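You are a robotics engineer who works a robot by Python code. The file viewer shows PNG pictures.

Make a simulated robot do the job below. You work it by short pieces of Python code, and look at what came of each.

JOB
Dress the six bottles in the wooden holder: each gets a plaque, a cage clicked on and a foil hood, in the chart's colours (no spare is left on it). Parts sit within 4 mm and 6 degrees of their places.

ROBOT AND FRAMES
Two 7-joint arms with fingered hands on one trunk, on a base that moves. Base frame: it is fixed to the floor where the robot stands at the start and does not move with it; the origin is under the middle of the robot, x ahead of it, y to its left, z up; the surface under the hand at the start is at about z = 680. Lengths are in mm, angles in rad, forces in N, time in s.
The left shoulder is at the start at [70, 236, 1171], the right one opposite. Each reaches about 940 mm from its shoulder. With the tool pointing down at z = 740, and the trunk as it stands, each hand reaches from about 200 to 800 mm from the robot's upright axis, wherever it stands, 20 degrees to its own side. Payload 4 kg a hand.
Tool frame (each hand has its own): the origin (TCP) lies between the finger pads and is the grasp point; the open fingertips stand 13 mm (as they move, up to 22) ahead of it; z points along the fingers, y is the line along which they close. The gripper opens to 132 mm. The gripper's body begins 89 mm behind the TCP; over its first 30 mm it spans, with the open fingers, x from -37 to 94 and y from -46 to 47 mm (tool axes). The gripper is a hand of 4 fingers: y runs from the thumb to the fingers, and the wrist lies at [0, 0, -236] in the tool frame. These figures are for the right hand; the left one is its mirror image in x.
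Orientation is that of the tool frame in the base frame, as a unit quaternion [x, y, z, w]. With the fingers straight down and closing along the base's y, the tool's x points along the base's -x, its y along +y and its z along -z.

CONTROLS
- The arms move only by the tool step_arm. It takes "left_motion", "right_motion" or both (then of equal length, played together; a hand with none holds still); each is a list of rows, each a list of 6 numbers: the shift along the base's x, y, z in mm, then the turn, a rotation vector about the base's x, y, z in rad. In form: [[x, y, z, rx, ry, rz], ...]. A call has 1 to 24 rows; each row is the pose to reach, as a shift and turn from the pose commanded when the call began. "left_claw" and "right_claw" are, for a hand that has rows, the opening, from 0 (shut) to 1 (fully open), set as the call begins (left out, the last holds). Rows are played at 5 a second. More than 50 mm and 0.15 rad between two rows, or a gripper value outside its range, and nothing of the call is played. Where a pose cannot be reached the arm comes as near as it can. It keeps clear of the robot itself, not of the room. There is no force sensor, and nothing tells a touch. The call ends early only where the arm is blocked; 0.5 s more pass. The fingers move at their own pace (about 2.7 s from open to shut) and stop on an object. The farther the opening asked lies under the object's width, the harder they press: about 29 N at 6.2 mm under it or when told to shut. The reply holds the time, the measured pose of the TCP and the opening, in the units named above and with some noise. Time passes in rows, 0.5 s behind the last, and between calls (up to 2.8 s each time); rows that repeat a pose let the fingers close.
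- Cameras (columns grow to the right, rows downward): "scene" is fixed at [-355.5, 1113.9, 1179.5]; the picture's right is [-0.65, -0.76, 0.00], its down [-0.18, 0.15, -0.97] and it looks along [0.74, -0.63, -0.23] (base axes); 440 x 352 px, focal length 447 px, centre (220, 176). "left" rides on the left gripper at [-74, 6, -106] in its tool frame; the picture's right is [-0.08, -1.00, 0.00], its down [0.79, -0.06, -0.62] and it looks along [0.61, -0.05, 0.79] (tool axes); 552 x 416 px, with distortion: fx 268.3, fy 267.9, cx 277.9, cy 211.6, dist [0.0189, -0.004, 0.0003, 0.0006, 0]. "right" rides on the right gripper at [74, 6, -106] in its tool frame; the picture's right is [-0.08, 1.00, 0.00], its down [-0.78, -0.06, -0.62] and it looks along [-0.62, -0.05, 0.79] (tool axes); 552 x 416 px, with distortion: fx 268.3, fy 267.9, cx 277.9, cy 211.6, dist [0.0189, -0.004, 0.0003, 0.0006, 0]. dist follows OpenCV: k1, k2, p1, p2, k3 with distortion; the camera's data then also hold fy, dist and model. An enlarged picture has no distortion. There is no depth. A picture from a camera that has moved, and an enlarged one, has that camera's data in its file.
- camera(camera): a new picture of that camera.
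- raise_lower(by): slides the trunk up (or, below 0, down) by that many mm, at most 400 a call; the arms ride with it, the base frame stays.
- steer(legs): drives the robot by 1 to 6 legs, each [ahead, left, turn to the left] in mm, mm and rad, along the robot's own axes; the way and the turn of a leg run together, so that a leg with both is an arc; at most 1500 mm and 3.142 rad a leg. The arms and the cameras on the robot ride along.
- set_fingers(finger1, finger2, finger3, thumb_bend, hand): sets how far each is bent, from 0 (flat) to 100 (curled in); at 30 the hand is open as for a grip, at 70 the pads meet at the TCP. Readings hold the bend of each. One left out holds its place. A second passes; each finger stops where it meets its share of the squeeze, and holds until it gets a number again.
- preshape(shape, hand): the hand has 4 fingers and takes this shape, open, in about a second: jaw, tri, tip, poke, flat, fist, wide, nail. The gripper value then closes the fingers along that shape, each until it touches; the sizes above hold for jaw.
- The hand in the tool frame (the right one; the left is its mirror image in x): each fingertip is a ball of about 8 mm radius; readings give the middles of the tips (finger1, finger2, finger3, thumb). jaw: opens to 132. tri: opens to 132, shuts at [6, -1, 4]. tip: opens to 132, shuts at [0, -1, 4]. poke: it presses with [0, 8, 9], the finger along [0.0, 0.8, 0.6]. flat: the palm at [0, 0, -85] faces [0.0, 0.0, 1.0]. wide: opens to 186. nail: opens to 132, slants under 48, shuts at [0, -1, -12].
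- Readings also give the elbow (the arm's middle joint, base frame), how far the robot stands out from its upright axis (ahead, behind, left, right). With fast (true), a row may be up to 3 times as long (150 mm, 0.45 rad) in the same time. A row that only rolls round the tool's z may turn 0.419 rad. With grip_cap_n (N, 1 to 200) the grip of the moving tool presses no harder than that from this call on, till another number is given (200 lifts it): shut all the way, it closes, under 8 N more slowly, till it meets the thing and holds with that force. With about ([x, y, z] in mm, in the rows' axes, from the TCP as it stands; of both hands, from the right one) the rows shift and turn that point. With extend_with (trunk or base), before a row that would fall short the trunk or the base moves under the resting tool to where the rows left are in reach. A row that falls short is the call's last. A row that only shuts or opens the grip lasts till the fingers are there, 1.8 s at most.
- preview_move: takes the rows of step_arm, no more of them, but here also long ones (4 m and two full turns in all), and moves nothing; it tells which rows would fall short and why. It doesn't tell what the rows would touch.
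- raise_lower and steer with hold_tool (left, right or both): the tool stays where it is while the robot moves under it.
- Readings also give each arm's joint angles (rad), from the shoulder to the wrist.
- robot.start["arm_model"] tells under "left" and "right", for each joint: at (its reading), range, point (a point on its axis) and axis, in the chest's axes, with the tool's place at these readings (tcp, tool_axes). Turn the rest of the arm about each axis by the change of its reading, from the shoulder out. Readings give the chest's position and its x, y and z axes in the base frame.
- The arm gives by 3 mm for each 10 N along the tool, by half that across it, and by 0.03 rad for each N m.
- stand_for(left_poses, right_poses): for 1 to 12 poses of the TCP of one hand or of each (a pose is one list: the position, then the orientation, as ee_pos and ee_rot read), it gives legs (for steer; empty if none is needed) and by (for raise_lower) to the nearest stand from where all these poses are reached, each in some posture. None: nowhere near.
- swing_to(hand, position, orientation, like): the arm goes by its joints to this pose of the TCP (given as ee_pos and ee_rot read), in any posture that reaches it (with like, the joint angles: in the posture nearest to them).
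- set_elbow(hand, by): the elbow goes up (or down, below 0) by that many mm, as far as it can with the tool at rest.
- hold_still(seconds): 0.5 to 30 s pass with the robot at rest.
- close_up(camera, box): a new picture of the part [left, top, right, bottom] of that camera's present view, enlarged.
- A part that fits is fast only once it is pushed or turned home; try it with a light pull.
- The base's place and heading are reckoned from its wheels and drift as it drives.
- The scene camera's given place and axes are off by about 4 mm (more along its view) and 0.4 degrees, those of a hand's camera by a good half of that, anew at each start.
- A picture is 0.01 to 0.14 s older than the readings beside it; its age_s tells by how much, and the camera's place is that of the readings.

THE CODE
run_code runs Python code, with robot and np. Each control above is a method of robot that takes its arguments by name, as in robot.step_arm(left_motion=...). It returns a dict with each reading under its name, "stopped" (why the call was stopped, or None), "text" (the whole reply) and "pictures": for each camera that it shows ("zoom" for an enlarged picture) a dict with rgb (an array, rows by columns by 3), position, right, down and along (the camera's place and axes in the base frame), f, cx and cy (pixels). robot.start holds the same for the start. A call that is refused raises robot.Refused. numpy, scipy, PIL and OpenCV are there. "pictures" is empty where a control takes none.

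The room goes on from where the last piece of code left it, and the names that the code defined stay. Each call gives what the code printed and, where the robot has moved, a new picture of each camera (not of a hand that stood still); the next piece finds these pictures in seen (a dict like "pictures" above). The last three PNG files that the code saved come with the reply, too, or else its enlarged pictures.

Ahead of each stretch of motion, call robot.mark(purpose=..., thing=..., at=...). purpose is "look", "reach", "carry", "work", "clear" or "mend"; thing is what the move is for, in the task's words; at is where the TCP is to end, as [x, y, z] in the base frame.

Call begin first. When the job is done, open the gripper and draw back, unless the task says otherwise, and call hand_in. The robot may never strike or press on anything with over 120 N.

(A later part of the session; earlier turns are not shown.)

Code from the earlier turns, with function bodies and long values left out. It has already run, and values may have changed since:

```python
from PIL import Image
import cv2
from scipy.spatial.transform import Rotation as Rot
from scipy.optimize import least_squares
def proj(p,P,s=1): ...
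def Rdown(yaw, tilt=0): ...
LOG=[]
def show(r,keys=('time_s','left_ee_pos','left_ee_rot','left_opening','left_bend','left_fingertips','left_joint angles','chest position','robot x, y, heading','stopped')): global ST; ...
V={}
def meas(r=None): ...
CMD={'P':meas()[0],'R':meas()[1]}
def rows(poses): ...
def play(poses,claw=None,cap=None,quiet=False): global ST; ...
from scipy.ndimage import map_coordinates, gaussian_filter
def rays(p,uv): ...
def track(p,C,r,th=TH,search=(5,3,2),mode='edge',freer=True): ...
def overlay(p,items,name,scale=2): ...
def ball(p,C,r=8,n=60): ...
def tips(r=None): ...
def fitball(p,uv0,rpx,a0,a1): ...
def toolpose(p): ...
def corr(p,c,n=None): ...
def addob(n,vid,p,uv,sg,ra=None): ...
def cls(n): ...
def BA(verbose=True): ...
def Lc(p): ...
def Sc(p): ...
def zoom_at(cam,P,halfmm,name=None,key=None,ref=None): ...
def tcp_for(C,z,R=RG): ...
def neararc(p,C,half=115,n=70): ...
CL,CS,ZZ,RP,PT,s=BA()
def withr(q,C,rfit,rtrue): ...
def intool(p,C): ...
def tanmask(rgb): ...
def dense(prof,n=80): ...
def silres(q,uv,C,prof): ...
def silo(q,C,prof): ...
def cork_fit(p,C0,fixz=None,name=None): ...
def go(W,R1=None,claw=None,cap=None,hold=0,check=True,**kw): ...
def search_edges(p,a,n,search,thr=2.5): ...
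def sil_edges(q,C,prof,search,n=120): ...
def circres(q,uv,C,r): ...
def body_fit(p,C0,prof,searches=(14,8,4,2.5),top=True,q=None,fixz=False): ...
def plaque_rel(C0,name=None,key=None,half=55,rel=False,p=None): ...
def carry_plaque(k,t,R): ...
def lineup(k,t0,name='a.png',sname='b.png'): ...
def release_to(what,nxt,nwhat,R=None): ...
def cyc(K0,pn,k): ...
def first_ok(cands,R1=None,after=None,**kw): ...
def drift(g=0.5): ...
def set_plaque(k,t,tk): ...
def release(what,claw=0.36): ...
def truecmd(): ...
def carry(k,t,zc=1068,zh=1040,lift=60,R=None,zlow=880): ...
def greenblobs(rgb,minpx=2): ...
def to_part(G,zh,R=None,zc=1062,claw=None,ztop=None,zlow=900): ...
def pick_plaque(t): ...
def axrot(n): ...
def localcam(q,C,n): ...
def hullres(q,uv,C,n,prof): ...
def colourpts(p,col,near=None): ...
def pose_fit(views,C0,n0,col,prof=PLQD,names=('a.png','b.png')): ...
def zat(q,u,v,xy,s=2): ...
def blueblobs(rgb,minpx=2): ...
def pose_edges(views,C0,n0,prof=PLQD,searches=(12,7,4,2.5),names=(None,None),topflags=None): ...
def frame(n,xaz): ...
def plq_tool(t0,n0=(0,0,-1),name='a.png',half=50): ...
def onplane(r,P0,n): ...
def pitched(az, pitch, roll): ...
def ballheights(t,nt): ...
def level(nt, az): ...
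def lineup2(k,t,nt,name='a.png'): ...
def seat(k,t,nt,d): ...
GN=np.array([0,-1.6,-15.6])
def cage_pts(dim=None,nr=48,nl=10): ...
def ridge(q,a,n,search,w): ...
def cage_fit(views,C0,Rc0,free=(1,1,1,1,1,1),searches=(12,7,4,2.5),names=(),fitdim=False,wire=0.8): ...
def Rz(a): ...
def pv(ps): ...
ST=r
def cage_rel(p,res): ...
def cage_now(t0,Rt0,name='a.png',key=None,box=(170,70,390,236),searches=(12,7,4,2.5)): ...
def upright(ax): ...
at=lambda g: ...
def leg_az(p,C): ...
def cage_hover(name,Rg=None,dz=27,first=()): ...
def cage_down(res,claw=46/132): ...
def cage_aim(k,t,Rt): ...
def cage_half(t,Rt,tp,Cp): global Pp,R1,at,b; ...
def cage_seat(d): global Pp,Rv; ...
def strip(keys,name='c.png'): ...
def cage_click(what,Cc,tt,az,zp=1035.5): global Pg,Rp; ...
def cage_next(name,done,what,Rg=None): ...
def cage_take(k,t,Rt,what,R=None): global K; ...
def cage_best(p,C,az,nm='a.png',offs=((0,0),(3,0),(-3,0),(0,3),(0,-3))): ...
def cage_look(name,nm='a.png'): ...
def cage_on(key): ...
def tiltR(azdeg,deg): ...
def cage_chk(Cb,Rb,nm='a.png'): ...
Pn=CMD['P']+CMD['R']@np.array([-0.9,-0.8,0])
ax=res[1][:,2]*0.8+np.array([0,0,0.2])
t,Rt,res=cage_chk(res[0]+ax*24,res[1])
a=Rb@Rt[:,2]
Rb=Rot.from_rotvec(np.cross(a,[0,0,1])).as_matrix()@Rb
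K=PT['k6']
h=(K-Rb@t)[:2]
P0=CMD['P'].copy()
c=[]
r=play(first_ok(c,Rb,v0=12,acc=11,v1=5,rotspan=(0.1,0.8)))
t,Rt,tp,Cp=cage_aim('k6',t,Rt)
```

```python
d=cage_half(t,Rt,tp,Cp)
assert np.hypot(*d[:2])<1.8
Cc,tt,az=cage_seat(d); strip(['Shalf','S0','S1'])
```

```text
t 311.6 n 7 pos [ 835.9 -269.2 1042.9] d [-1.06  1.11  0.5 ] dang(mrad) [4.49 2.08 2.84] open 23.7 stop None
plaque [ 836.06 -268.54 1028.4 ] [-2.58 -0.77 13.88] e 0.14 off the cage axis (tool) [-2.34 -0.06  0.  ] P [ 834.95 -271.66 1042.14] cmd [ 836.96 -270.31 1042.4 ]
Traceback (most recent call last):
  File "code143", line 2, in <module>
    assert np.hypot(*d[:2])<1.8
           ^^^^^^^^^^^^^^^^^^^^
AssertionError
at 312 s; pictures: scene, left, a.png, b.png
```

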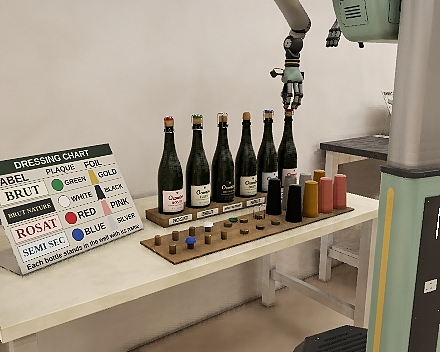

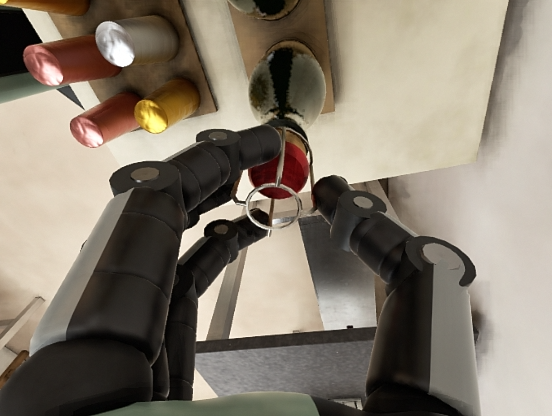

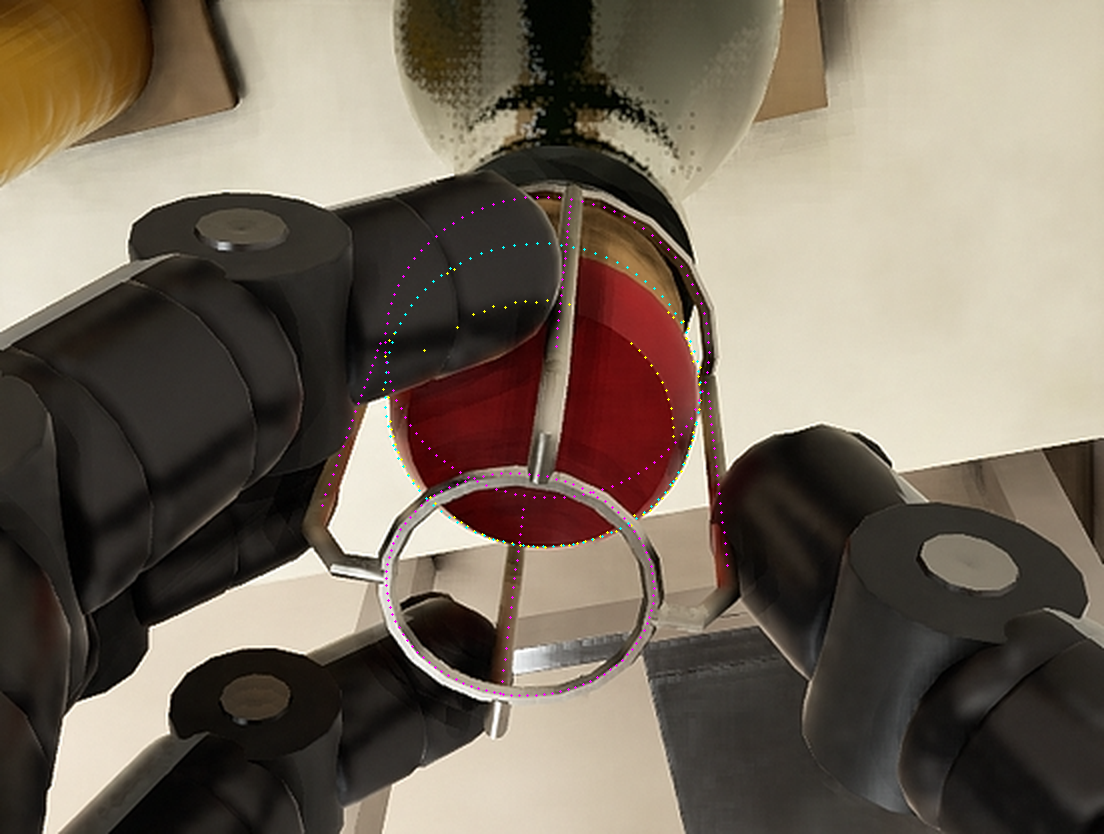

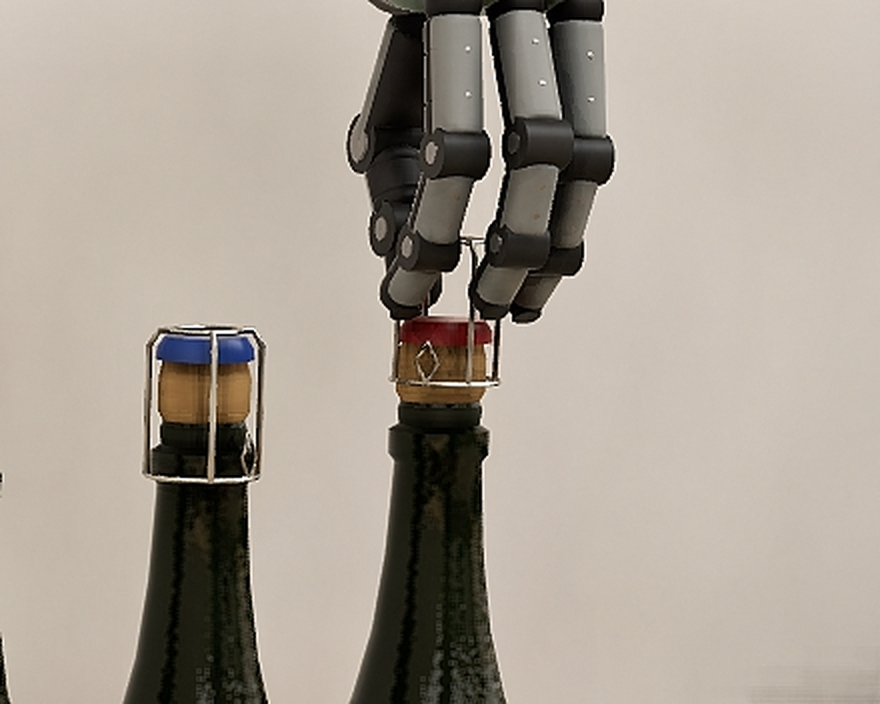

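```python
Cc,tt,az=cage_seat(np.array([-1.8,-0.2,0])); strip(['Shalf','S0','S1'])
```

```text
t 312.9 n 5 pos [ 837.4 -269.4 1018.7] d [-0.12 -0.23 -1.2 ] dang(mrad) [4.49 2.08 2.84] open 23.7 stop None
t 314.6 n 1 pos [ 837.5 -269.5 1019.1] d [-0.02 -0.33 -0.8 ] dang(mrad) [4.49 2.08 2.84] open 48.5 stop None
left_fingertips [[-22.4, 31.3, 4.9], [-0.5, 34.3, 4.3], [23.0, 31.2, 5.6], [-0.1, -34.6, 4.8]]
t 315.9 n 4 pos [ 837.5 -268.2 1051.9] d [ 0.65 -0.26  0.9 ] dang(mrad) [-1.15  1.64  4.2 ] open 46.4 stop None
cage on the bottle [ 836.12 -271.25 1030.8 ] (0.08990764126137264, 86) axis [5.99 2.37] legs -25.0 123.60109991206548 hand -110.03126122944322 tool [ 1.39 -0.91 21.42] P [ 835.75 -269.63 1052.22] cmd [ 836.85 -267.94 1051.  ]
at 316 s; pictures: scene, left, b.png, c.png
```

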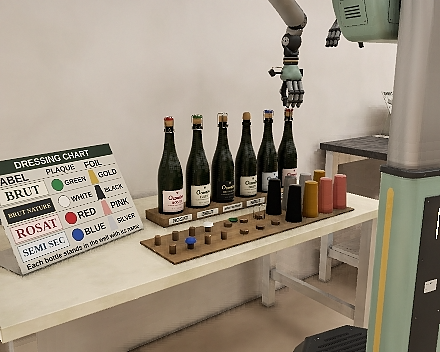

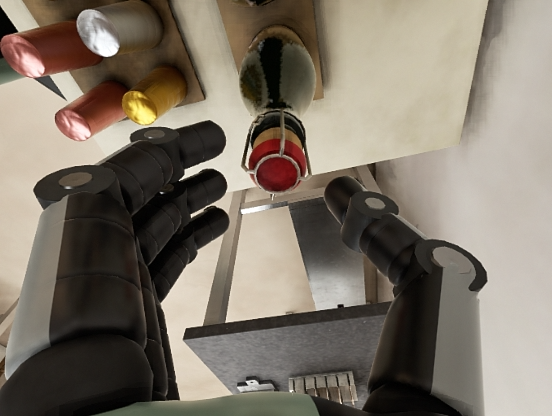

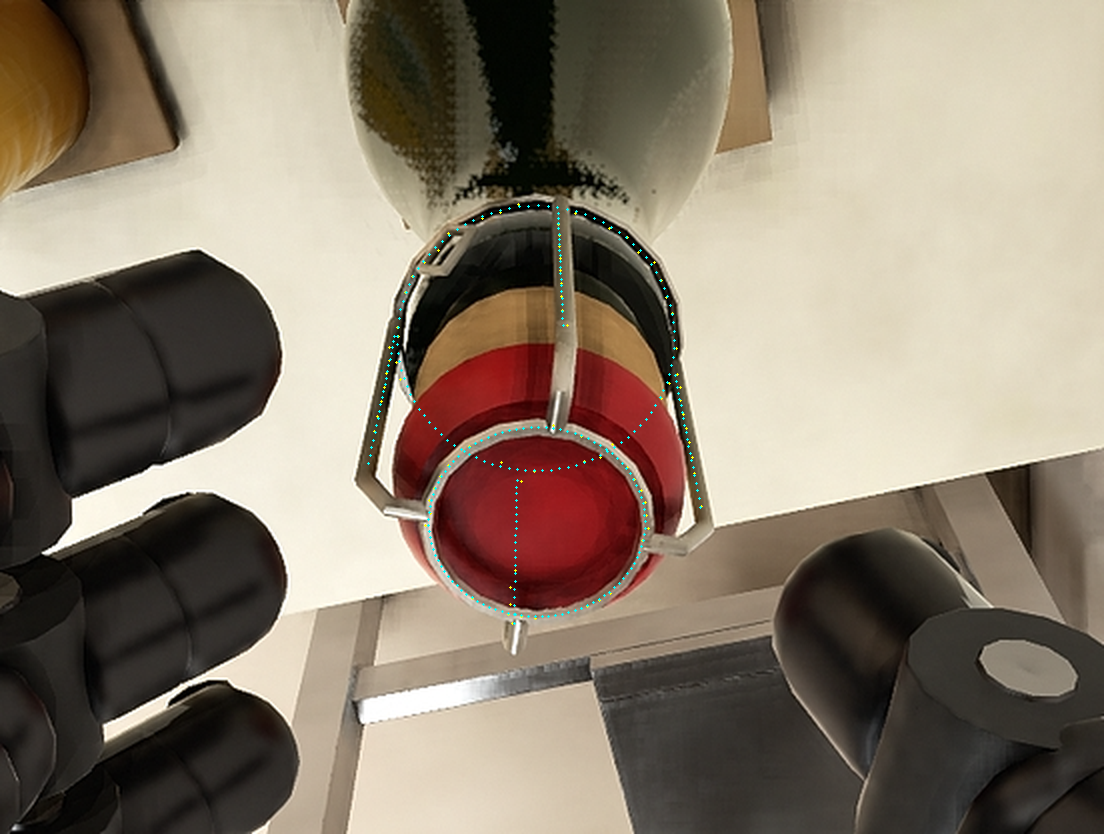

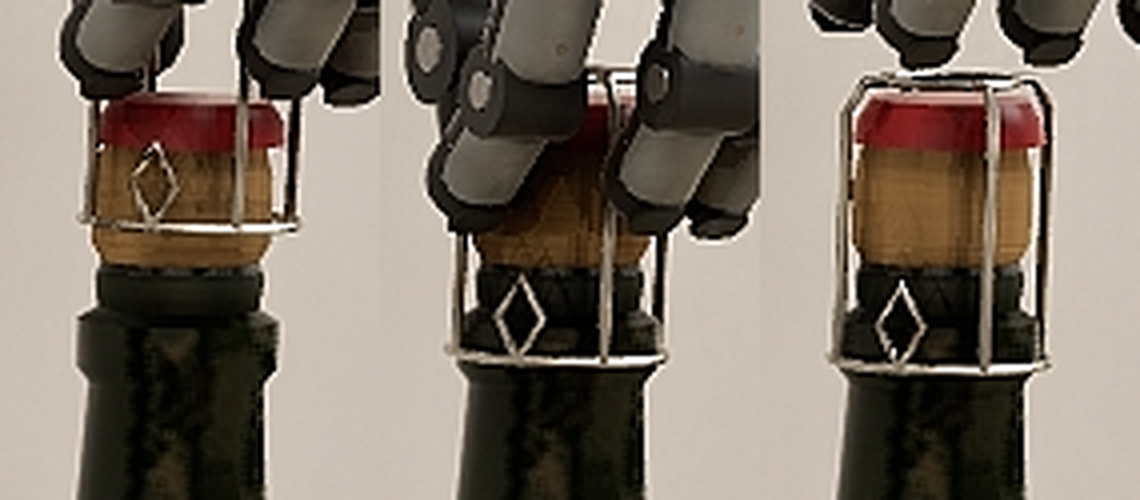

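```python
cage_click('the right ROSAT bottle',Cc,tt,az-0.7)
```

```text
t 318.3 n 10 pos [ 835.8 -270.2 1041.7] d [ 0.07 -0.14  6.2 ] dang(mrad) [-2.13 -3.93  4.2 ] open 4.2 stop None
left_fingertips [[-23.0, 9.0, 4.6], [0.2, 6.4, 4.3], [23.5, 7.9, 5.9], [0.4, -7.3, 0.5]]
t 319.2 n 2 pos [ 834.7 -269.6 1046.7] d [-1.03  0.46 -1.3 ] dang(mrad) [-1.15  1.64  4.2 ] open 4.2 stop None
t 321.0 n 7 pos [ 835.6 -269.6 1018.1] d [-0.17  0.37  1.1 ] dang(mrad) [ 3.39  2.13 -5.05] open 44.6 stop None
t 322.1 n 1 pos [ 835.6 -269.7 1018. ] d [-0.17  0.27  1.  ] dang(mrad) [ 3.39  2.13 -5.05] open 34.1 stop None
left_fingertips [[-23.0, 23.0, 4.5], [-0.3, 24.4, 5.5], [23.0, 23.5, 3.8], [0.3, -23.8, 2.3]]
t 323.0 n 2 pos [ 834.7 -270.5 1022.8] d [-1.07 -0.53  0.8 ] dang(mrad) [ 3.39  2.13 -5.05] open 28.7 stop None
left_fingertips [[-23.8, 20.0, 4.4], [0.0, 23.3, 4.9], [23.0, 21.0, 4.4], [0.3, -21.5, 2.7]]
[ 833.38 -273.16 1023.29] [ 835.77 -269.97 1022.  ]
at 323 s; pictures: scene, left, a.png, c.png
```

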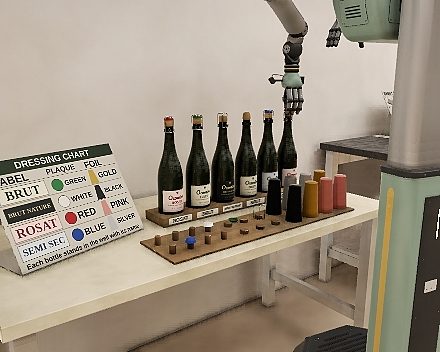

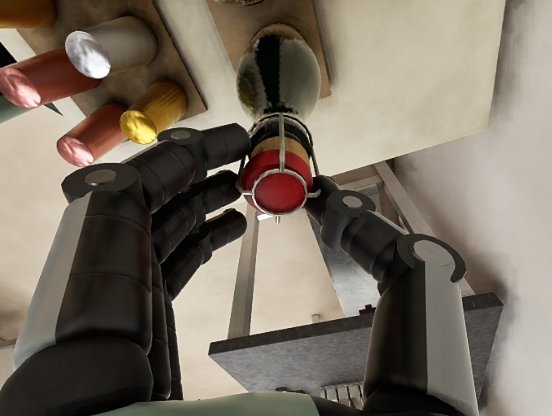

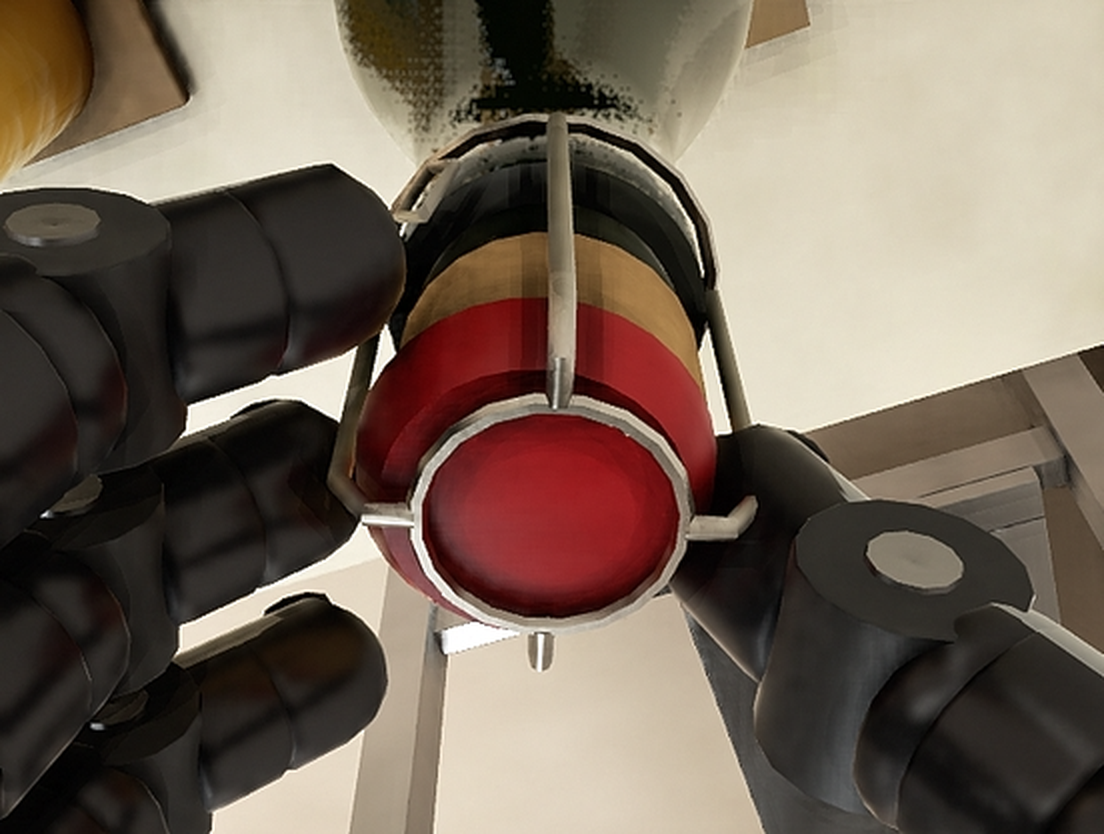

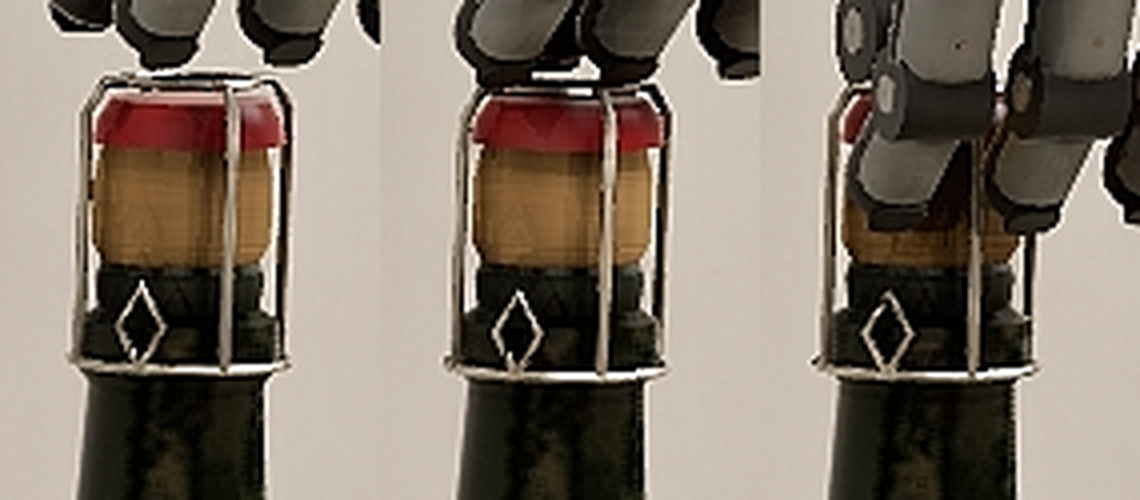

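```python
def Rhor(al,camup=True,el=0):
    z=np.array([np.cos(al)*np.cos(el),np.sin(al)*np.cos(el),np.sin(el)]); l=np.array([-np.sin(al),np.cos(al),0]); y=l if camup else -l
    return np.stack([np.cross(y,z),y,z],1)
K4=PT['k4']; GB=np.array([0,-1.5,-12.])
def pvl(ps): return robot.preview_move(left_motion=rows(ps))['text']
def roll(R,a): return R@Rot.from_rotvec([0,0,a]).as_matrix()
for dz in (0,100,200,300):
    u=np.array([0,0,dz])
    for name,seq in [('up first, +',[(13,True),(+1),(-17,False)]),('up first, -',[(13,True),(-1),(-17,False)])]:
        Ra=Rhor(np.radians(13),True); Rb_=Rhor(np.radians(-17),False); Rm=roll(Rhor(np.radians(-2),True),seq[1]*np.pi/2)
        Pa=K4+[0,0,5]-Ra@GB; Pb=K4+[0,0,-4]-Rb_@GB
        ps=[(K4+[0,0,60]+u,Rdown(np.radians(-135))),(K4+[0,0,60]+u,Rdown(np.radians(-167))),(Pa+[-40,0,50]+u,Rhor(np.radians(13),True,-0.8)),(Pa+[-30,0,30]+u,Ra),(Pa+u,Ra),(Pa+[-20,0,50]+u,Ra),(Pa+[-60,0,60]+u,Rm),(Pb+[0,0,50]+u,Rb_),(Pb+u,Rb_)]
        print(dz,name,pvl(ps)[:420].replace('\n',' | '))
print(robot.start['arm_model']['left'])
```

```text
0 up first, + left hand would fall short: row 4, 5, 6, 7, 8 (row 4: joint 3, 5 at its end (1 is at the shoulder); short by 18.0 mm and 0.663 rad; another posture of the arm reaches the last pose; with extend_with the robot looks for a place from which the rows are in reach) | left fingertips at the last pose, as now bent (base frame): [[855.0, -70.0, 1000.0], [855.0, -73.0, 1023.0], [854.0, -71.0, 1046.0], [866.0, -30.0, 1023.0]]
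0 up first, - left hand would fall short: row 4, 5, 6, 7, 8, 9 (row 4: joint 3, 5 at its end (1 is at the shoulder); short by 18.0 mm and 0.663 rad; another posture of the arm reaches the last pose; with extend_with the robot looks for a place from which the rows are in reach) | left fingertips at the last pose, as now bent (base frame): [[855.0, -70.0, 1000.0], [855.0, -73.0, 1023.0], [854.0, -71.0, 1046.0], [866.0, -30.0, 1023.0]]
100 up first, + left hand would fall short: row 4, 5, 6, 7, 8 (row 4: the arm would meet the robot's body; short by 15.0 mm and 0.541 rad; another posture of the arm reaches the last pose; with extend_with the robot looks for a place from which the rows are in reach) | left fingertips at the last pose, as now bent (base frame): [[855.0, -70.0, 1100.0], [855.0, -73.0, 1123.0], [854.0, -71.0, 1146.0], [866.0, -30.0, 1123.0]]
100 up first, - left hand would fall short: row 4, 5, 6, 7, 8, 9 (row 4: the arm would meet the robot's body; short by 15.0 mm and 0.541 rad; another posture of the arm reaches the last pose; with extend_with the robot looks for a place from which the rows are in reach) | left fingertips at the last pose, as now bent (base frame): [[855.0, -70.0, 1100.0], [855.0, -73.0, 1123.0], [854.0, -71.0, 1146.0], [866.0, -30.0, 1123.0]]
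200 up first, + left hand would fall short: row 4, 5, 6, 7, 8, 9 (row 4: the arm would meet the robot's body; short by 13.0 mm and 0.471 rad; another posture of the arm reaches the last pose; with extend_with the robot looks for a place from which the rows are in reach) | left fingertips at the last pose, as now bent (base frame): [[855.0, -70.0, 1200.0], [855.0, -73.0, 1223.0], [854.0, -71.0, 1246.0], [866.0, -30.0, 1223.0]]
200 up first, - left hand would fall short: row 4, 5, 6, 7, 8, 9 (row 4: the arm would meet the robot's body; short by 13.0 mm and 0.471 rad; another posture of the arm reaches the last pose; with extend_with the robot looks for a place from which the rows are in reach) | left fingertips at the last pose, as now bent (base frame): [[855.0, -70.0, 1200.0], [855.0, -73.0, 1223.0], [854.0, -71.0, 1246.0], [866.0, -30.0, 1223.0]]
300 up first, + left hand would fall short: row 4, 5, 6, 7, 8, 9 (row 4: the arm would meet the robot's body; short by 9.0 mm and 0.314 rad; the last pose is in reach with the trunk moved by -300.0 mm; with extend_with the robot looks for a place from which the rows are in reach) | left fingertips at the last pose, as now bent (base frame): [[855.0, -70.0, 1300.0], [855.0, -73.0, 1323.0], [854.0, -71.0, 1346.0], [866.0, -30.0, 1323.0]
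300 up first, - left hand would fall short: row 4, 5, 6, 7, 8, 9 (row 4: the arm would meet the robot's body; short by 9.0 mm and 0.314 rad; the last pose is in reach with the trunk moved by -300.0 mm; with extend_with the robot looks for a place from which the rows are in reach) | left fingertips at the last pose, as now bent (base frame): [[855.0, -70.0, 1300.0], [855.0, -73.0, 1323.0], [854.0, -71.0, 1346.0], [866.0, -30.0, 1323.0]
{'at': [2.05181, 0.79482, -1.83033, 2.15967, -1.46084, 0.32376, -1.80205], 'range': [[-1.15192, 2.96706], [-0.40143, 2.56563], [-2.56563, 2.56563], [0.03491, 2.51327], [-1.46608, 1.46608], [-2.00713, 2.00713], [-3.00197, 3.00197]], 'point': [[66.0, 162.3, 0.5], [66.0, 235.5, 0.5], [130.6, 309.9, 34.5], [304.2, 462.2, 116.7], [406.8, 200.3, 98.1], [431.5, 206.0, 23.8], [431.8, 206.1, -31.2]], 'axis': [[0.0, -1.0, 0.0], [-0.4657, 0.0, 0.885], [-0.6198, -0.7138, -0.3261], [0.2879, 0.1797, -0.9406], [-0.9209, -0.2176, -0.3235], [-0.2296, 0.9733, -0.001], [-0.0058, -0.0004, 1.0]], 'slides': [False, False, False, False, False, False, False], 'tcp': [432.9, 206.1, -212.5], 'tool_axes': [[-1.0, -0.0004, -0.0058], [-0.0004, 1.0, 0.0004], [0.0058, 0.0004, -1.0]]}
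at 323 s; pictures: scene
```

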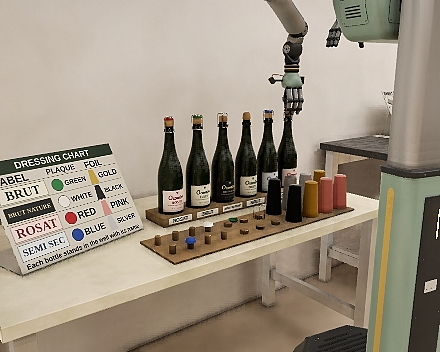

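```python
AM=robot.start['arm_model']
def fk(q,side='left',full=False):
    m=AM[side]; R=np.eye(3); t=np.zeros(3); pts=[];axs=[]
    for i in range(7):
        a=np.array(m['axis'][i]); a=a/np.linalg.norm(a); p=np.array(m['point'][i]); pts.append(R@p+t); axs.append(R@a)
        Ri=Rot.from_rotvec(a*(q[i]-m['at'][i])).as_matrix(); t=R@(p-Ri@p)+t; R=R@Ri
    T=np.array(m['tool_axes']).T; P=R@np.array(m['tcp'])+t; RR=R@Rot.from_matrix(T).as_matrix()
    return (P,RR,np.array(pts),np.array(axs)) if full else (P,RR)
def chest(dz=0): return np.array(ST['chest position'])+[0,0,dz],np.array(ST['chest axes']).T
c0,Rc0=chest(); P,R=fk(ST['left_joint angles']); print(c0+Rc0@P,meas()[0],Rot.from_matrix(Rc0@R@meas()[1].T).as_rotvec())
def ik(Pw,Rw,q0,dz=0,side='left',marg=0.03,fix=None):
    c,Rc=chest(dz); Pt=Rc.T@(Pw-c); Rt_=Rc.T@Rw; lo,hi=np.array(AM[side]['range']).T
    def f(q):
        P,R=fk(q,side); return np.r_[(P-Pt)/100,Rot.from_matrix(R@Rt_.T).as_rotvec()*2,0.003*(q-q0),[] if fix is None else [q[fix[0]]-fix[1]]]
    s=least_squares(f,np.clip(q0,lo+marg+1e-3,hi-marg-1e-3),bounds=(lo+marg,hi-marg)); return s.x,np.linalg.norm(s.fun[:6])
def elbow(q,dz=0,side='left'):
    c,Rc=chest(dz); return c+Rc@fk(q,side,True)[2][3]
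Ra=Rhor(np.radians(13),True); Rb_=Rhor(np.radians(-17),False); Pa=K4+[0,0,5]-Ra@GB; Pb=K4+[0,0,-4]-Rb_@GB
for nm,Pw,Rw in (('vert',K4+[0,0,0],Rdown(np.radians(-90))),('camup',Pa,Ra),('camdown',Pb,Rb_)):
    print(nm)
    for j3 in (-2.4,-2.0,-1.6,-1.2,-0.8,-0.4,0,0.4):
        best=None
        for q7 in (-2,0,2):
            q,e=ik(Pw,Rw,np.array([0.8,0.5,j3,1.5,0,0,q7]),fix=(2,j3))
            if best is None or e<best[1]: best=(q,e)
        print('  ',np.round(best[0],2),'%.3f'%best[1],np.round(elbow(best[0])))
```

```text
[ 832.67 -270.44 1023.55] [ 834.7 -270.5 1022.8] [-0. -0.  0.]
vert
   [ 1.87  0.42 -2.4   1.72 -0.84  0.17 -0.07] 0.000 [ 754.  158. 1520.]
   [ 1.63  0.57 -2.    1.67 -1.17  0.01 -0.23] 0.000 [ 755.  199. 1451.]
   [ 1.37  0.61 -1.6   1.62 -1.43 -0.17 -0.33] 0.000 [ 745.  214. 1384.]
   [ 1.21  0.69 -1.39  1.66 -1.44 -0.27 -0.41] 0.205 [ 726.  244. 1349.]
   [ 0.36  0.29 -0.63  1.78  1.03 -1.98  2.97] 0.374 [ 575.  162. 1139.]
   [ 0.3   0.18 -0.41  1.78  0.81 -1.98  2.97] 0.321 [ 553.  134. 1125.]
   [ 0.23 -0.09 -0.02  1.81 -0.17 -1.98 -2.7 ] 0.184 [ 515.   60. 1116.]
   [ 0.26 -0.28  0.26  1.8  -0.69 -1.98 -2.47] 0.279 [ 506.    4. 1128.]
camup
   [ 1.26  0.32 -2.42  1.76 -0.11 -1.98 -2.07] 0.255 [ 741.  129. 1322.]
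   [ 1.13  0.43 -2.12  1.76 -0.57 -1.98 -1.85] 0.325 [ 725.  163. 1291.]
   [ 0.11  0.35 -1.16  1.6   1.44 -0.24  1.85] 0.298 [ 487.  195. 1113.]
   [ 0.05  0.23 -1.03  1.56  1.44 -0.14  1.77] 0.098 [ 461.  161. 1103.]
   [-0.08  0.09 -0.8   1.58  1.28  0.03  1.68] 0.000 [ 413.  127. 1097.]
   [-0.28 -0.19 -0.4   1.66  0.82  0.27  1.46] 0.000 [ 333.   59. 1112.]
   [-0.36 -0.37 -0.15  1.7   0.45  0.37  1.3 ] 0.079 [ 303.   11. 1133.]
   [-0.37 -0.37 -0.05  1.7   0.28  0.39  1.29] 0.254 [ 300.   15. 1133.]
camdown
   [ 0.81  0.73 -2.17  1.73  1.44 -0.51 -0.73] 0.335 [ 648.  279. 1242.]
   [ 0.58  0.71 -1.89  1.69  1.44 -0.4  -0.86] 0.132 [ 608.  278. 1203.]
   [ 0.36  0.68 -1.6   1.68  1.36 -0.27 -0.96] 0.000 [ 562.  279. 1174.]
   [ 0.09  0.64 -1.2   1.73  1.11 -0.11 -1.07] 0.000 [ 498.  286. 1152.]
   [-0.16  0.51 -0.8   1.77  0.82  0.03 -1.21] 0.000 [ 425.  268. 1131.]
   [-0.35  0.25 -0.4   1.8   0.41  0.14 -1.42] 0.000 [ 347.  211. 1117.]
   [-0.43 -0.12 -0.    1.82 -0.1   0.17 -1.7 ] 0.000 [ 295.  105. 1119.]
   [-0.37 -0.37  0.32  1.79 -0.51  0.14 -1.88] 0.060 [ 299.   26. 1130.]
at 323 s; pictures: none, as the robot has not moved
```

```python
def rectify(p,z,x0,x1,y0,y1,s=4):
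    q=Lc(p); xs=np.arange(x1,x0,-1/s); ys=np.arange(y1,y0,-1/s); X,Y=np.meshgrid(xs,ys,indexing='ij')
    uv=proj(q,np.stack([X.ravel(),Y.ravel(),np.full(X.size,z)],1))-.5
    im=cv2.remap(p['rgb'],uv[:,0].reshape(X.shape).astype(np.float32),uv[:,1].reshape(X.shape).astype(np.float32),cv2.INTER_CUBIC)
    for x in range(int(np.ceil(x0/20)*20),int(x1),20): r_=int((x1-x)*s); cv2.line(im,(0,r_),(im.shape[1],r_),(0,255,255),1); cv2.putText(im,str(x),(2,r_-2),0,0.45,(255,255,0),1)
    for y in range(int(np.ceil(y0/20)*20),int(y1),20): c_=int((y1-y)*s); cv2.line(im,(c_,0),(c_,im.shape[0]),(0,255,255),1); cv2.putText(im,str(y),(c_+2,12),0,0.45,(255,255,0),1)
    return im
Image.fromarray(rectify(V['LB2full'],699,560,810,40,260)).save('a.png')
Image.fromarray(rectify(V['LB2full'],687,560,810,40,260)).save('b.png')
print([ (l[0],l[4]) for l in LOG if 100<l[0]<168][-30:]); print(GN)
```

```text
[(103.8, 40.7), (105.2, 41.2), (107.1, 25.4), (109.1, 21.8), (110.5, 40.7), (111.6, 41.3), (113.3, 24.5), (115.4, 24.3), (118.3, 30.7), (120.1, 43.5), (123.9, 45.7), (125.0, 45.7), (125.9, 45.6), (127.8, 47.6), (131.0, 46.4), (132.3, 42.2), (133.0, 42.3), (135.8, 27.9), (137.0, 27.9), (140.4, 27.9), (145.7, 27.9), (147.0, 27.9), (147.4, 27.9), (149.1, 42.0), (154.3, 42.4), (155.5, 42.4), (157.7, 28.1), (159.3, 28.2), (165.0, 28.1), (166.2, 28.1)]
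[  0.   -1.6 -15.6]
at 323 s; pictures: a.png, b.png
```

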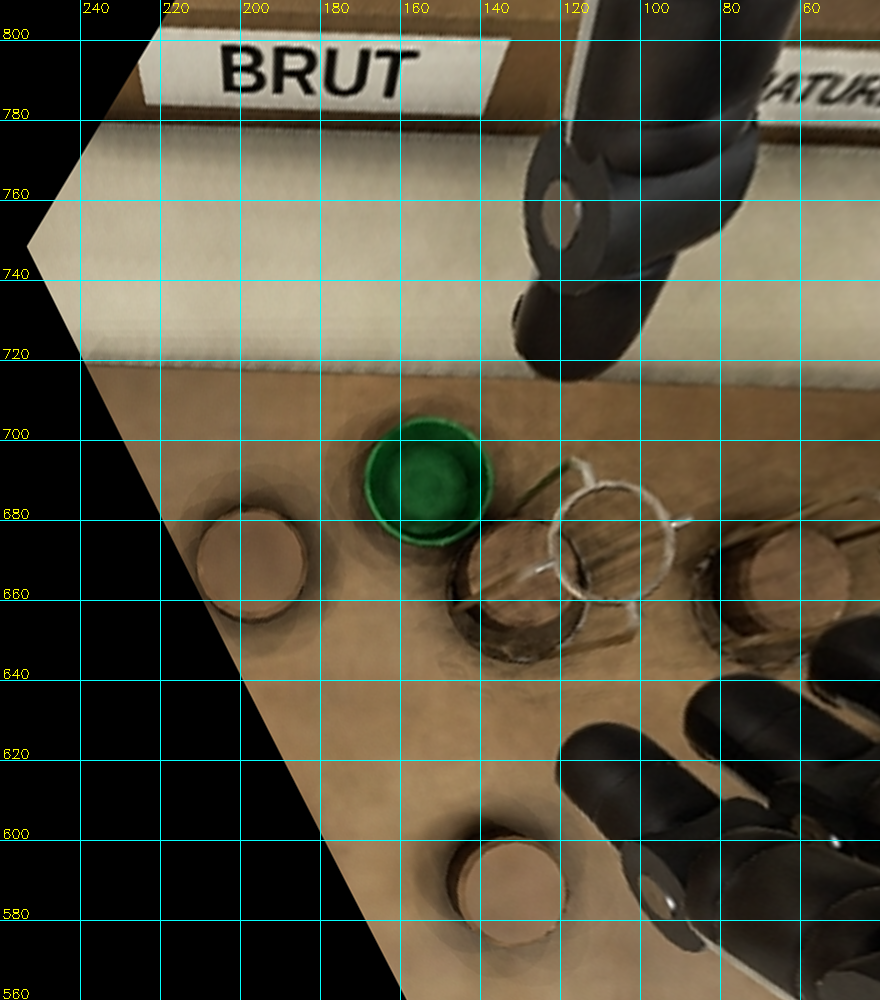

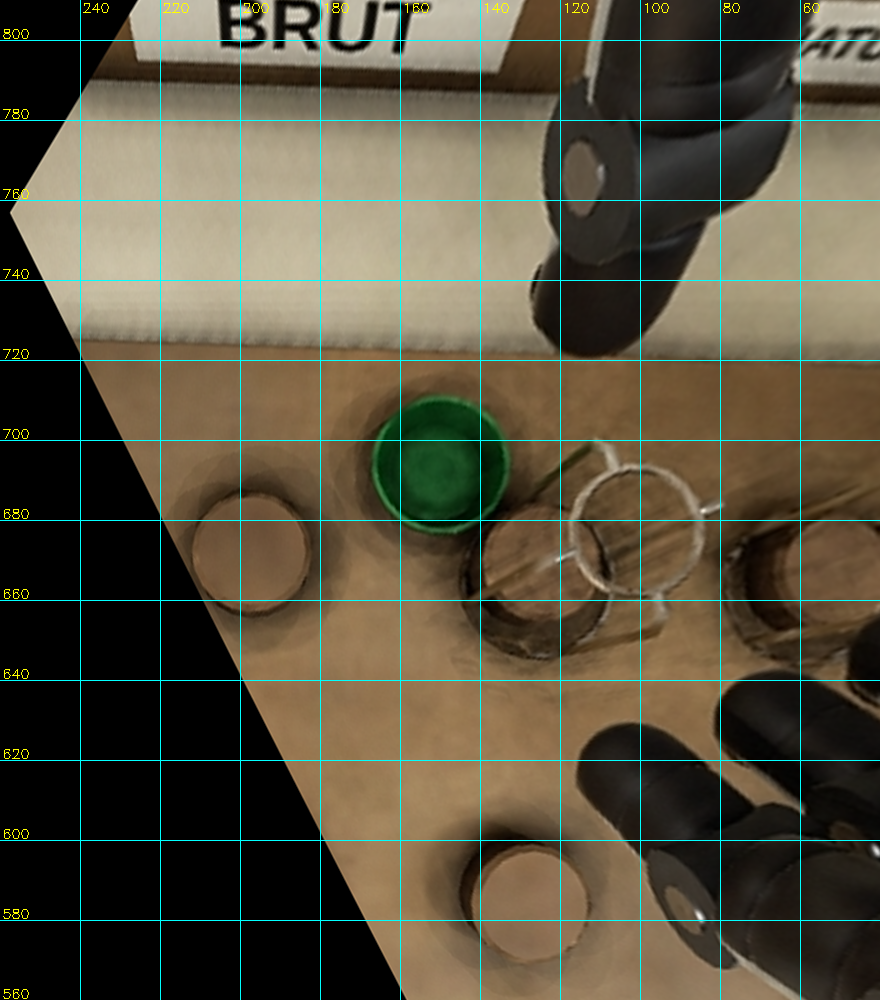

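```python
robot.mark(purpose='clear',thing='cage on the right ROSAT bottle',at=[836,-270,1072])
play([(CMD['P']-[0,0,1],CMD['R'])],claw=52/132,cap=200)
P0=CMD['P'].copy()
go([P0+[0,0,52],P0+[-45,25,56]],v0=10,v1=20,acc=10,vmax=25,rad=18)
G=np.array([691,156,694.5]); RN=pitched(np.radians(-113.3),0,np.radians(1.5))
robot.mark(purpose='mend',thing='green plaque lying upside down on the tray',at=[691,156,684])
ST=robot.preshape(shape='nail',hand='left')
P0=CMD['P'].copy(); g=(G-RN@np.array([0,-1.6,-12]))[:2]
ps=first_ok([([[720,-170,1060],[690,40,930],[*g,800],[*g,708]],[60,120,45])],RN,v0=16,v1=5,vmax=42,rotspan=(0.1,0.8),after=[[*g,684]])
r=play(ps,claw=44/132,cap=8); show(r,('left_fingertips','left_joint angles','left_opening'))
p=zoom_at('left',G,45,'a.png','Lg3')
pp=robot.camera(camera='left')['pictures']['left']; V['Lg3full']=pp; Image.fromarray(pp['rgb']).resize((1104,832),Image.LANCZOS).save('b.png')
```

```text
t 324.7 n 1 pos [ 835.9 -271.1 1021.9] d [ 0.13 -1.13  0.9 ] dang(mrad) [ 3.39  2.13 -5.05] open 52.9 stop None
t 326.2 n 5 pos [ 791.4 -245.2 1077.5] d [ 0.63 -0.23  0.5 ] dang(mrad) [ 1.06 -1.69 -2.29] open 52.3 stop None
t 331.8 n 18 pos [688.3 156.7 707.3] d [-0.94 -0.06 -0.7 ] dang(mrad) [-5.27  0.9  -4.7 ] open 42.3 stop None
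left_fingertips [[-22.3, 102.1, -12.2], [0.0, 30.4, -11.5], [23.7, 101.2, -11.4], [-0.1, -31.7, -11.4]]
left_joint angles [0.911, 0.787, -2.154, 1.412, -0.478, -0.295, -1.141]
left_opening 42.3
at 332 s; pictures: scene, left, a.png, b.png
```

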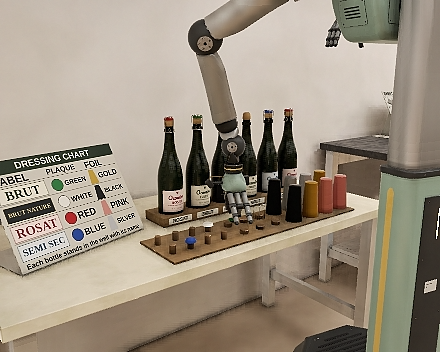

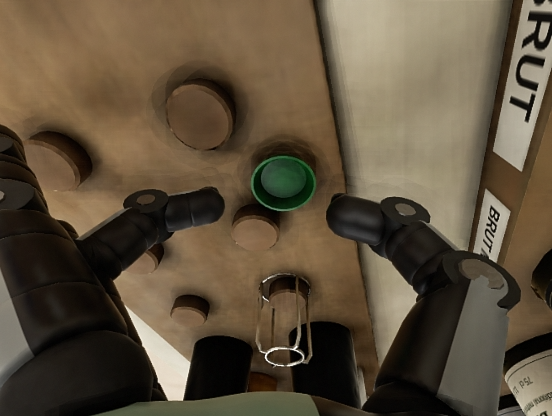

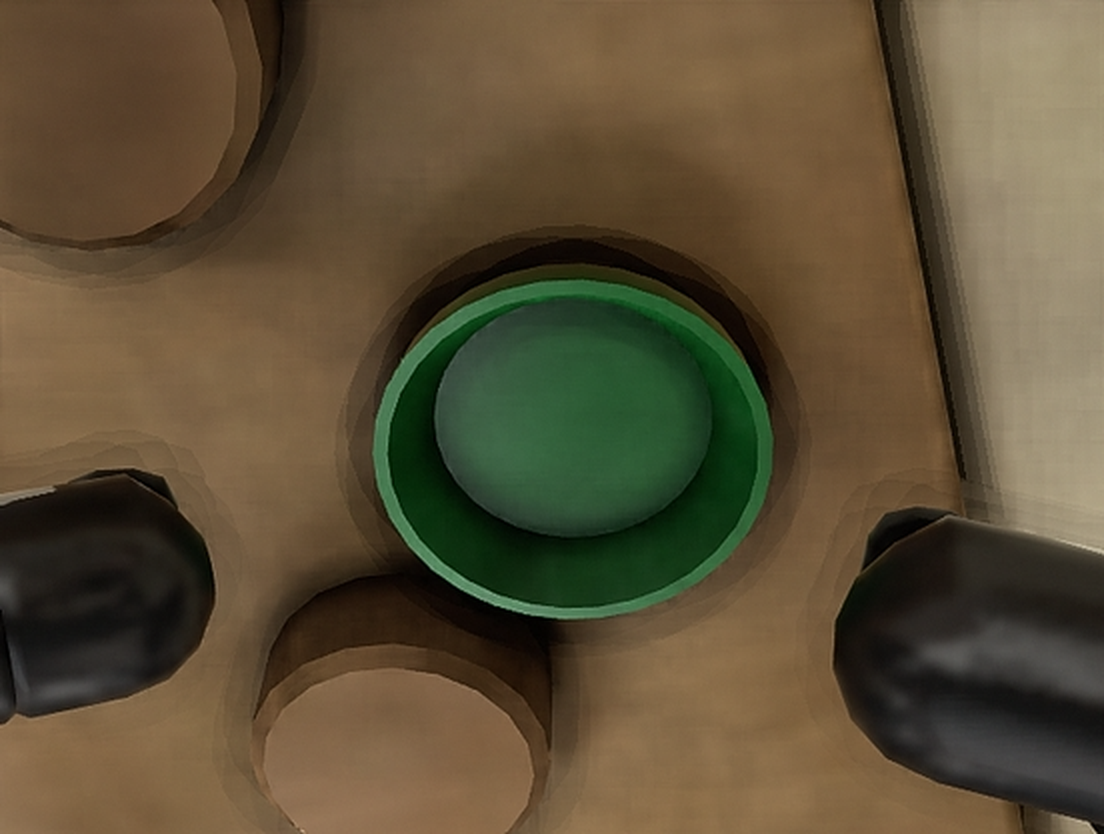

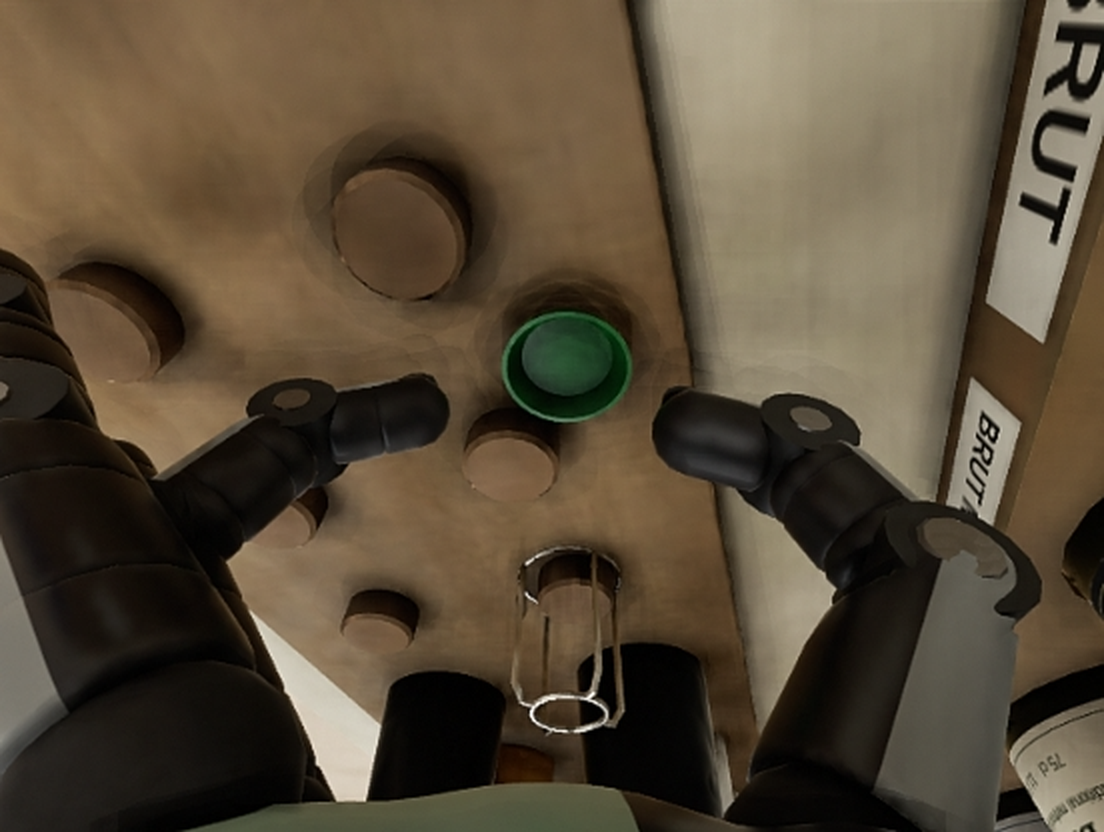

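```python
def rimfit(p,C0,n0=(0,0,1),free=(1,1,1,0,0),name='a.png',r=16.4,searches=(14,8,4,2.5),arc=None):
    """outer edge of the rim (a circle), seen from the open side"""
    q=Lc(p); C=np.array(C0,float); n=np.array(n0,float); fr=np.array(free,bool)
    im=gaussian_filter(p['rgb'].astype(float),(.6,.6,0)); gr=im[...,1]-0.5*(im[...,0]+im[...,2])*1.25
    th=np.linspace(0,2*np.pi,90,endpoint=False)
    def pts(C,n,r_=r):
        A=axrot(n); return C+r_*(np.outer(np.cos(th),A[:,0])+np.outer(np.sin(th),A[:,1]))
    for sr in searches:
        a=proj(q,pts(C,n)); o=proj(q,pts(C,n,r+0.1))-a; tg=np.roll(a,-1,0)-np.roll(a,1,0); nn=np.stack([tg[:,1],-tg[:,0]],1); nn/=np.linalg.norm(nn,axis=1)[:,None]; nn*=np.sign((nn*o).sum(1))[:,None]
        s_=np.arange(-sr,sr+.01,0.25); U=[];ok=[]
        for ai,ni in zip(a,nn):
            v=map_coordinates(gr,((ai+s_[:,None]*ni)-.5)[:,::-1].T,order=1,mode='nearest'); g=-gaussian_filter(np.gradient(v),2); j=np.argmax(g); U.append(ai+s_[j]*ni); ok.append(g[j]>0.8 and 0<j<len(s_)-1)
        U=np.array(U); ok=np.array(ok); A0=axrot(n)
        def un(x):
            y=np.zeros(5); y[fr]=x; m=A0@np.array([y[3]/16,y[4]/16,1]); return C+y[:3],m/np.linalg.norm(m)
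        def f(x):
            c,m=un(x); Rr=Rot.from_rotvec(np.cross(n,m)).as_matrix(); P=c+(pts(C,n)-C)@Rr.T; return ((proj(q,P)-U)*nn).sum(1)[ok]
        s=least_squares(f,np.zeros(fr.sum()),loss='cauchy',f_scale=sr/8); C,n=un(s.x)
    if name: overlay(p,[(U[ok],(255,255,0)),(proj(q,pts(C,n)),(255,0,255))],name)
    P,R=toolpose(p); print('rim',C,'n',n,'e %.2f px, n %d'%(np.median(abs(s.fun)),ok.sum()),'tool',R.T@(C-P),R.T@n,'P',P,'cmd',CMD['P'])
    return C,n,R.T@(C-P),R.T@n
C,n,tr,nr=rimfit(V['Lg3'],G); C2=rimfit(V['Lg3'],G,free=(1,1,0,0,0),name=None)[0]
Image.fromarray(rectify(V['Lg3full'],699,560,760,80,260,5)).save('b.png')
```

```text
rim [691.59 152.27 696.25] n [0. 0. 1.] e 0.23 px, n 81 tool [ 1.01 -4.02 11.07] [ 0.    0.02 -1.  ] P [688.58 154.73 707.41] cmd [689.24 156.76 708.  ]
rim [691.28 151.49 694.5 ] n [0. 0. 1.] e 0.37 px, n 73 tool [ 1.85 -4.09 12.82] [ 0.    0.02 -1.  ] P [688.58 154.73 707.41] cmd [689.24 156.76 708.  ]
at 332 s; pictures: a.png, b.png
```

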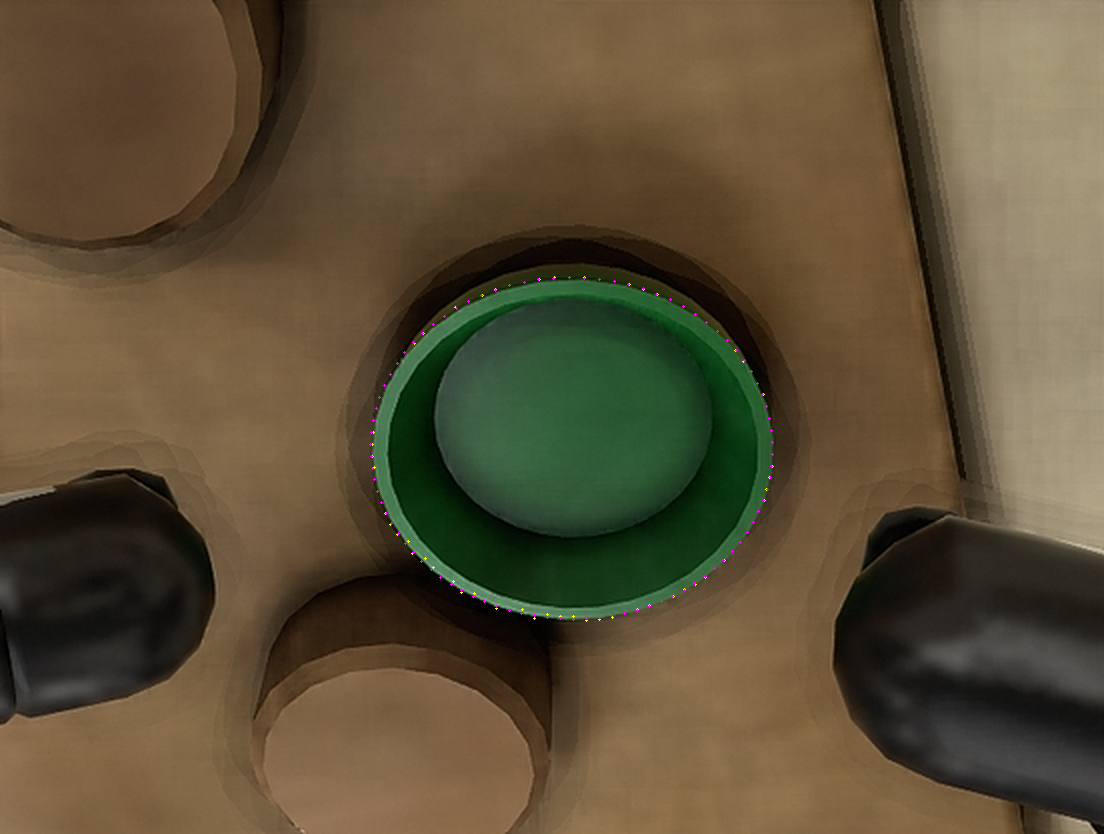

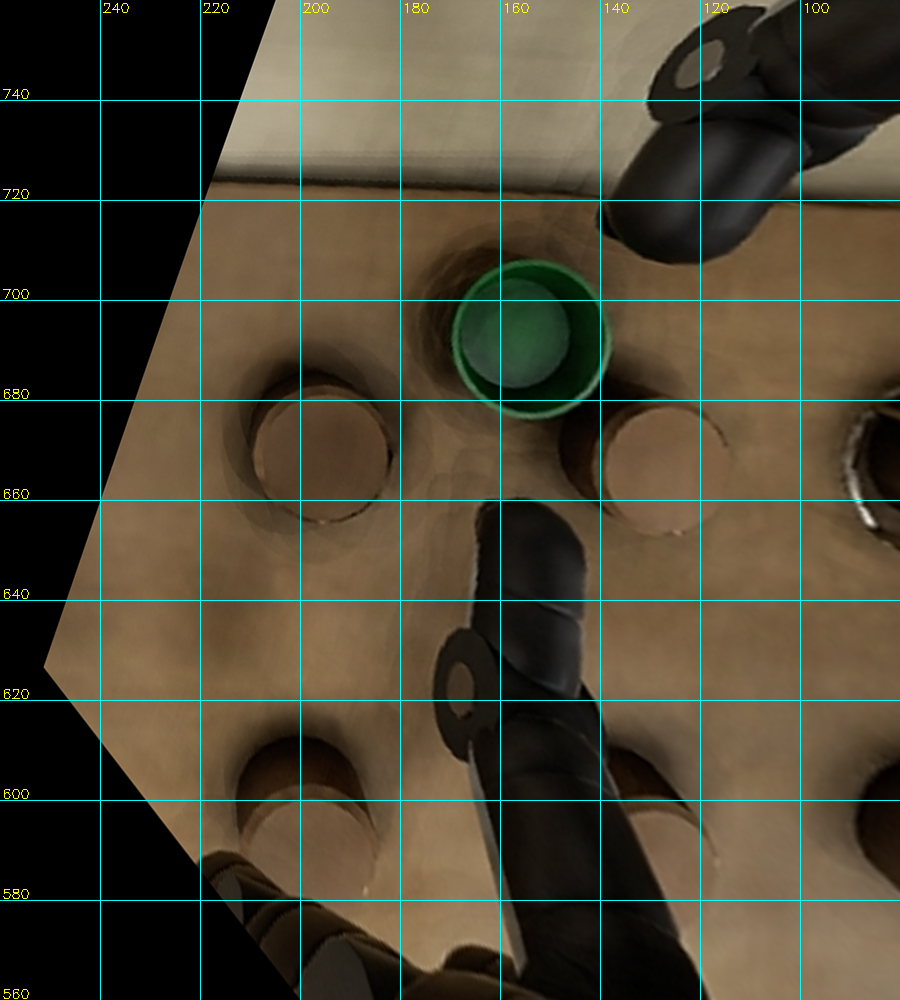

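```python
RN=pitched(np.radians(-114.3),0,np.radians(1.5)); Gc=np.array([691.8,153.0,694.8])
g=(Gc-RN@np.array([0,-1.4,-10]))[:2]
play([(np.r_[g,z],RN) for z in (701,694,690,689)])
p=zoom_at('left',Gc,45,None,'Lg4'); C,n,tr,nr=rimfit(p,Gc-[0.4,1,0],r=16.5); show(ST,('left_fingertips',))
s=zoom_at('scene',[660,165,700],60,'b.png')
```

```text
t 332.9 n 4 pos [689.8 153.3 688.2] d [-0.49 -0.38 -0.8 ] dang(mrad) [-2.6   0.41  3.84] open 42.3 stop None
rim [690.65 150.89 691.6 ] n [0. 0. 1.] e 0.50 px, n 68 tool [ 0.68 -1.22 -2.21] [ 0.    0.03 -1.  ] P [689.75 152.03 689.42] cmd [690.29 153.68 689.  ]
left_fingertips [[-22.3, 102.1, -12.2], [0.0, 30.4, -11.5], [23.7, 101.2, -11.4], [-0.1, -31.7, -11.4]]
at 333 s; pictures: scene, left, a.png, b.png
```

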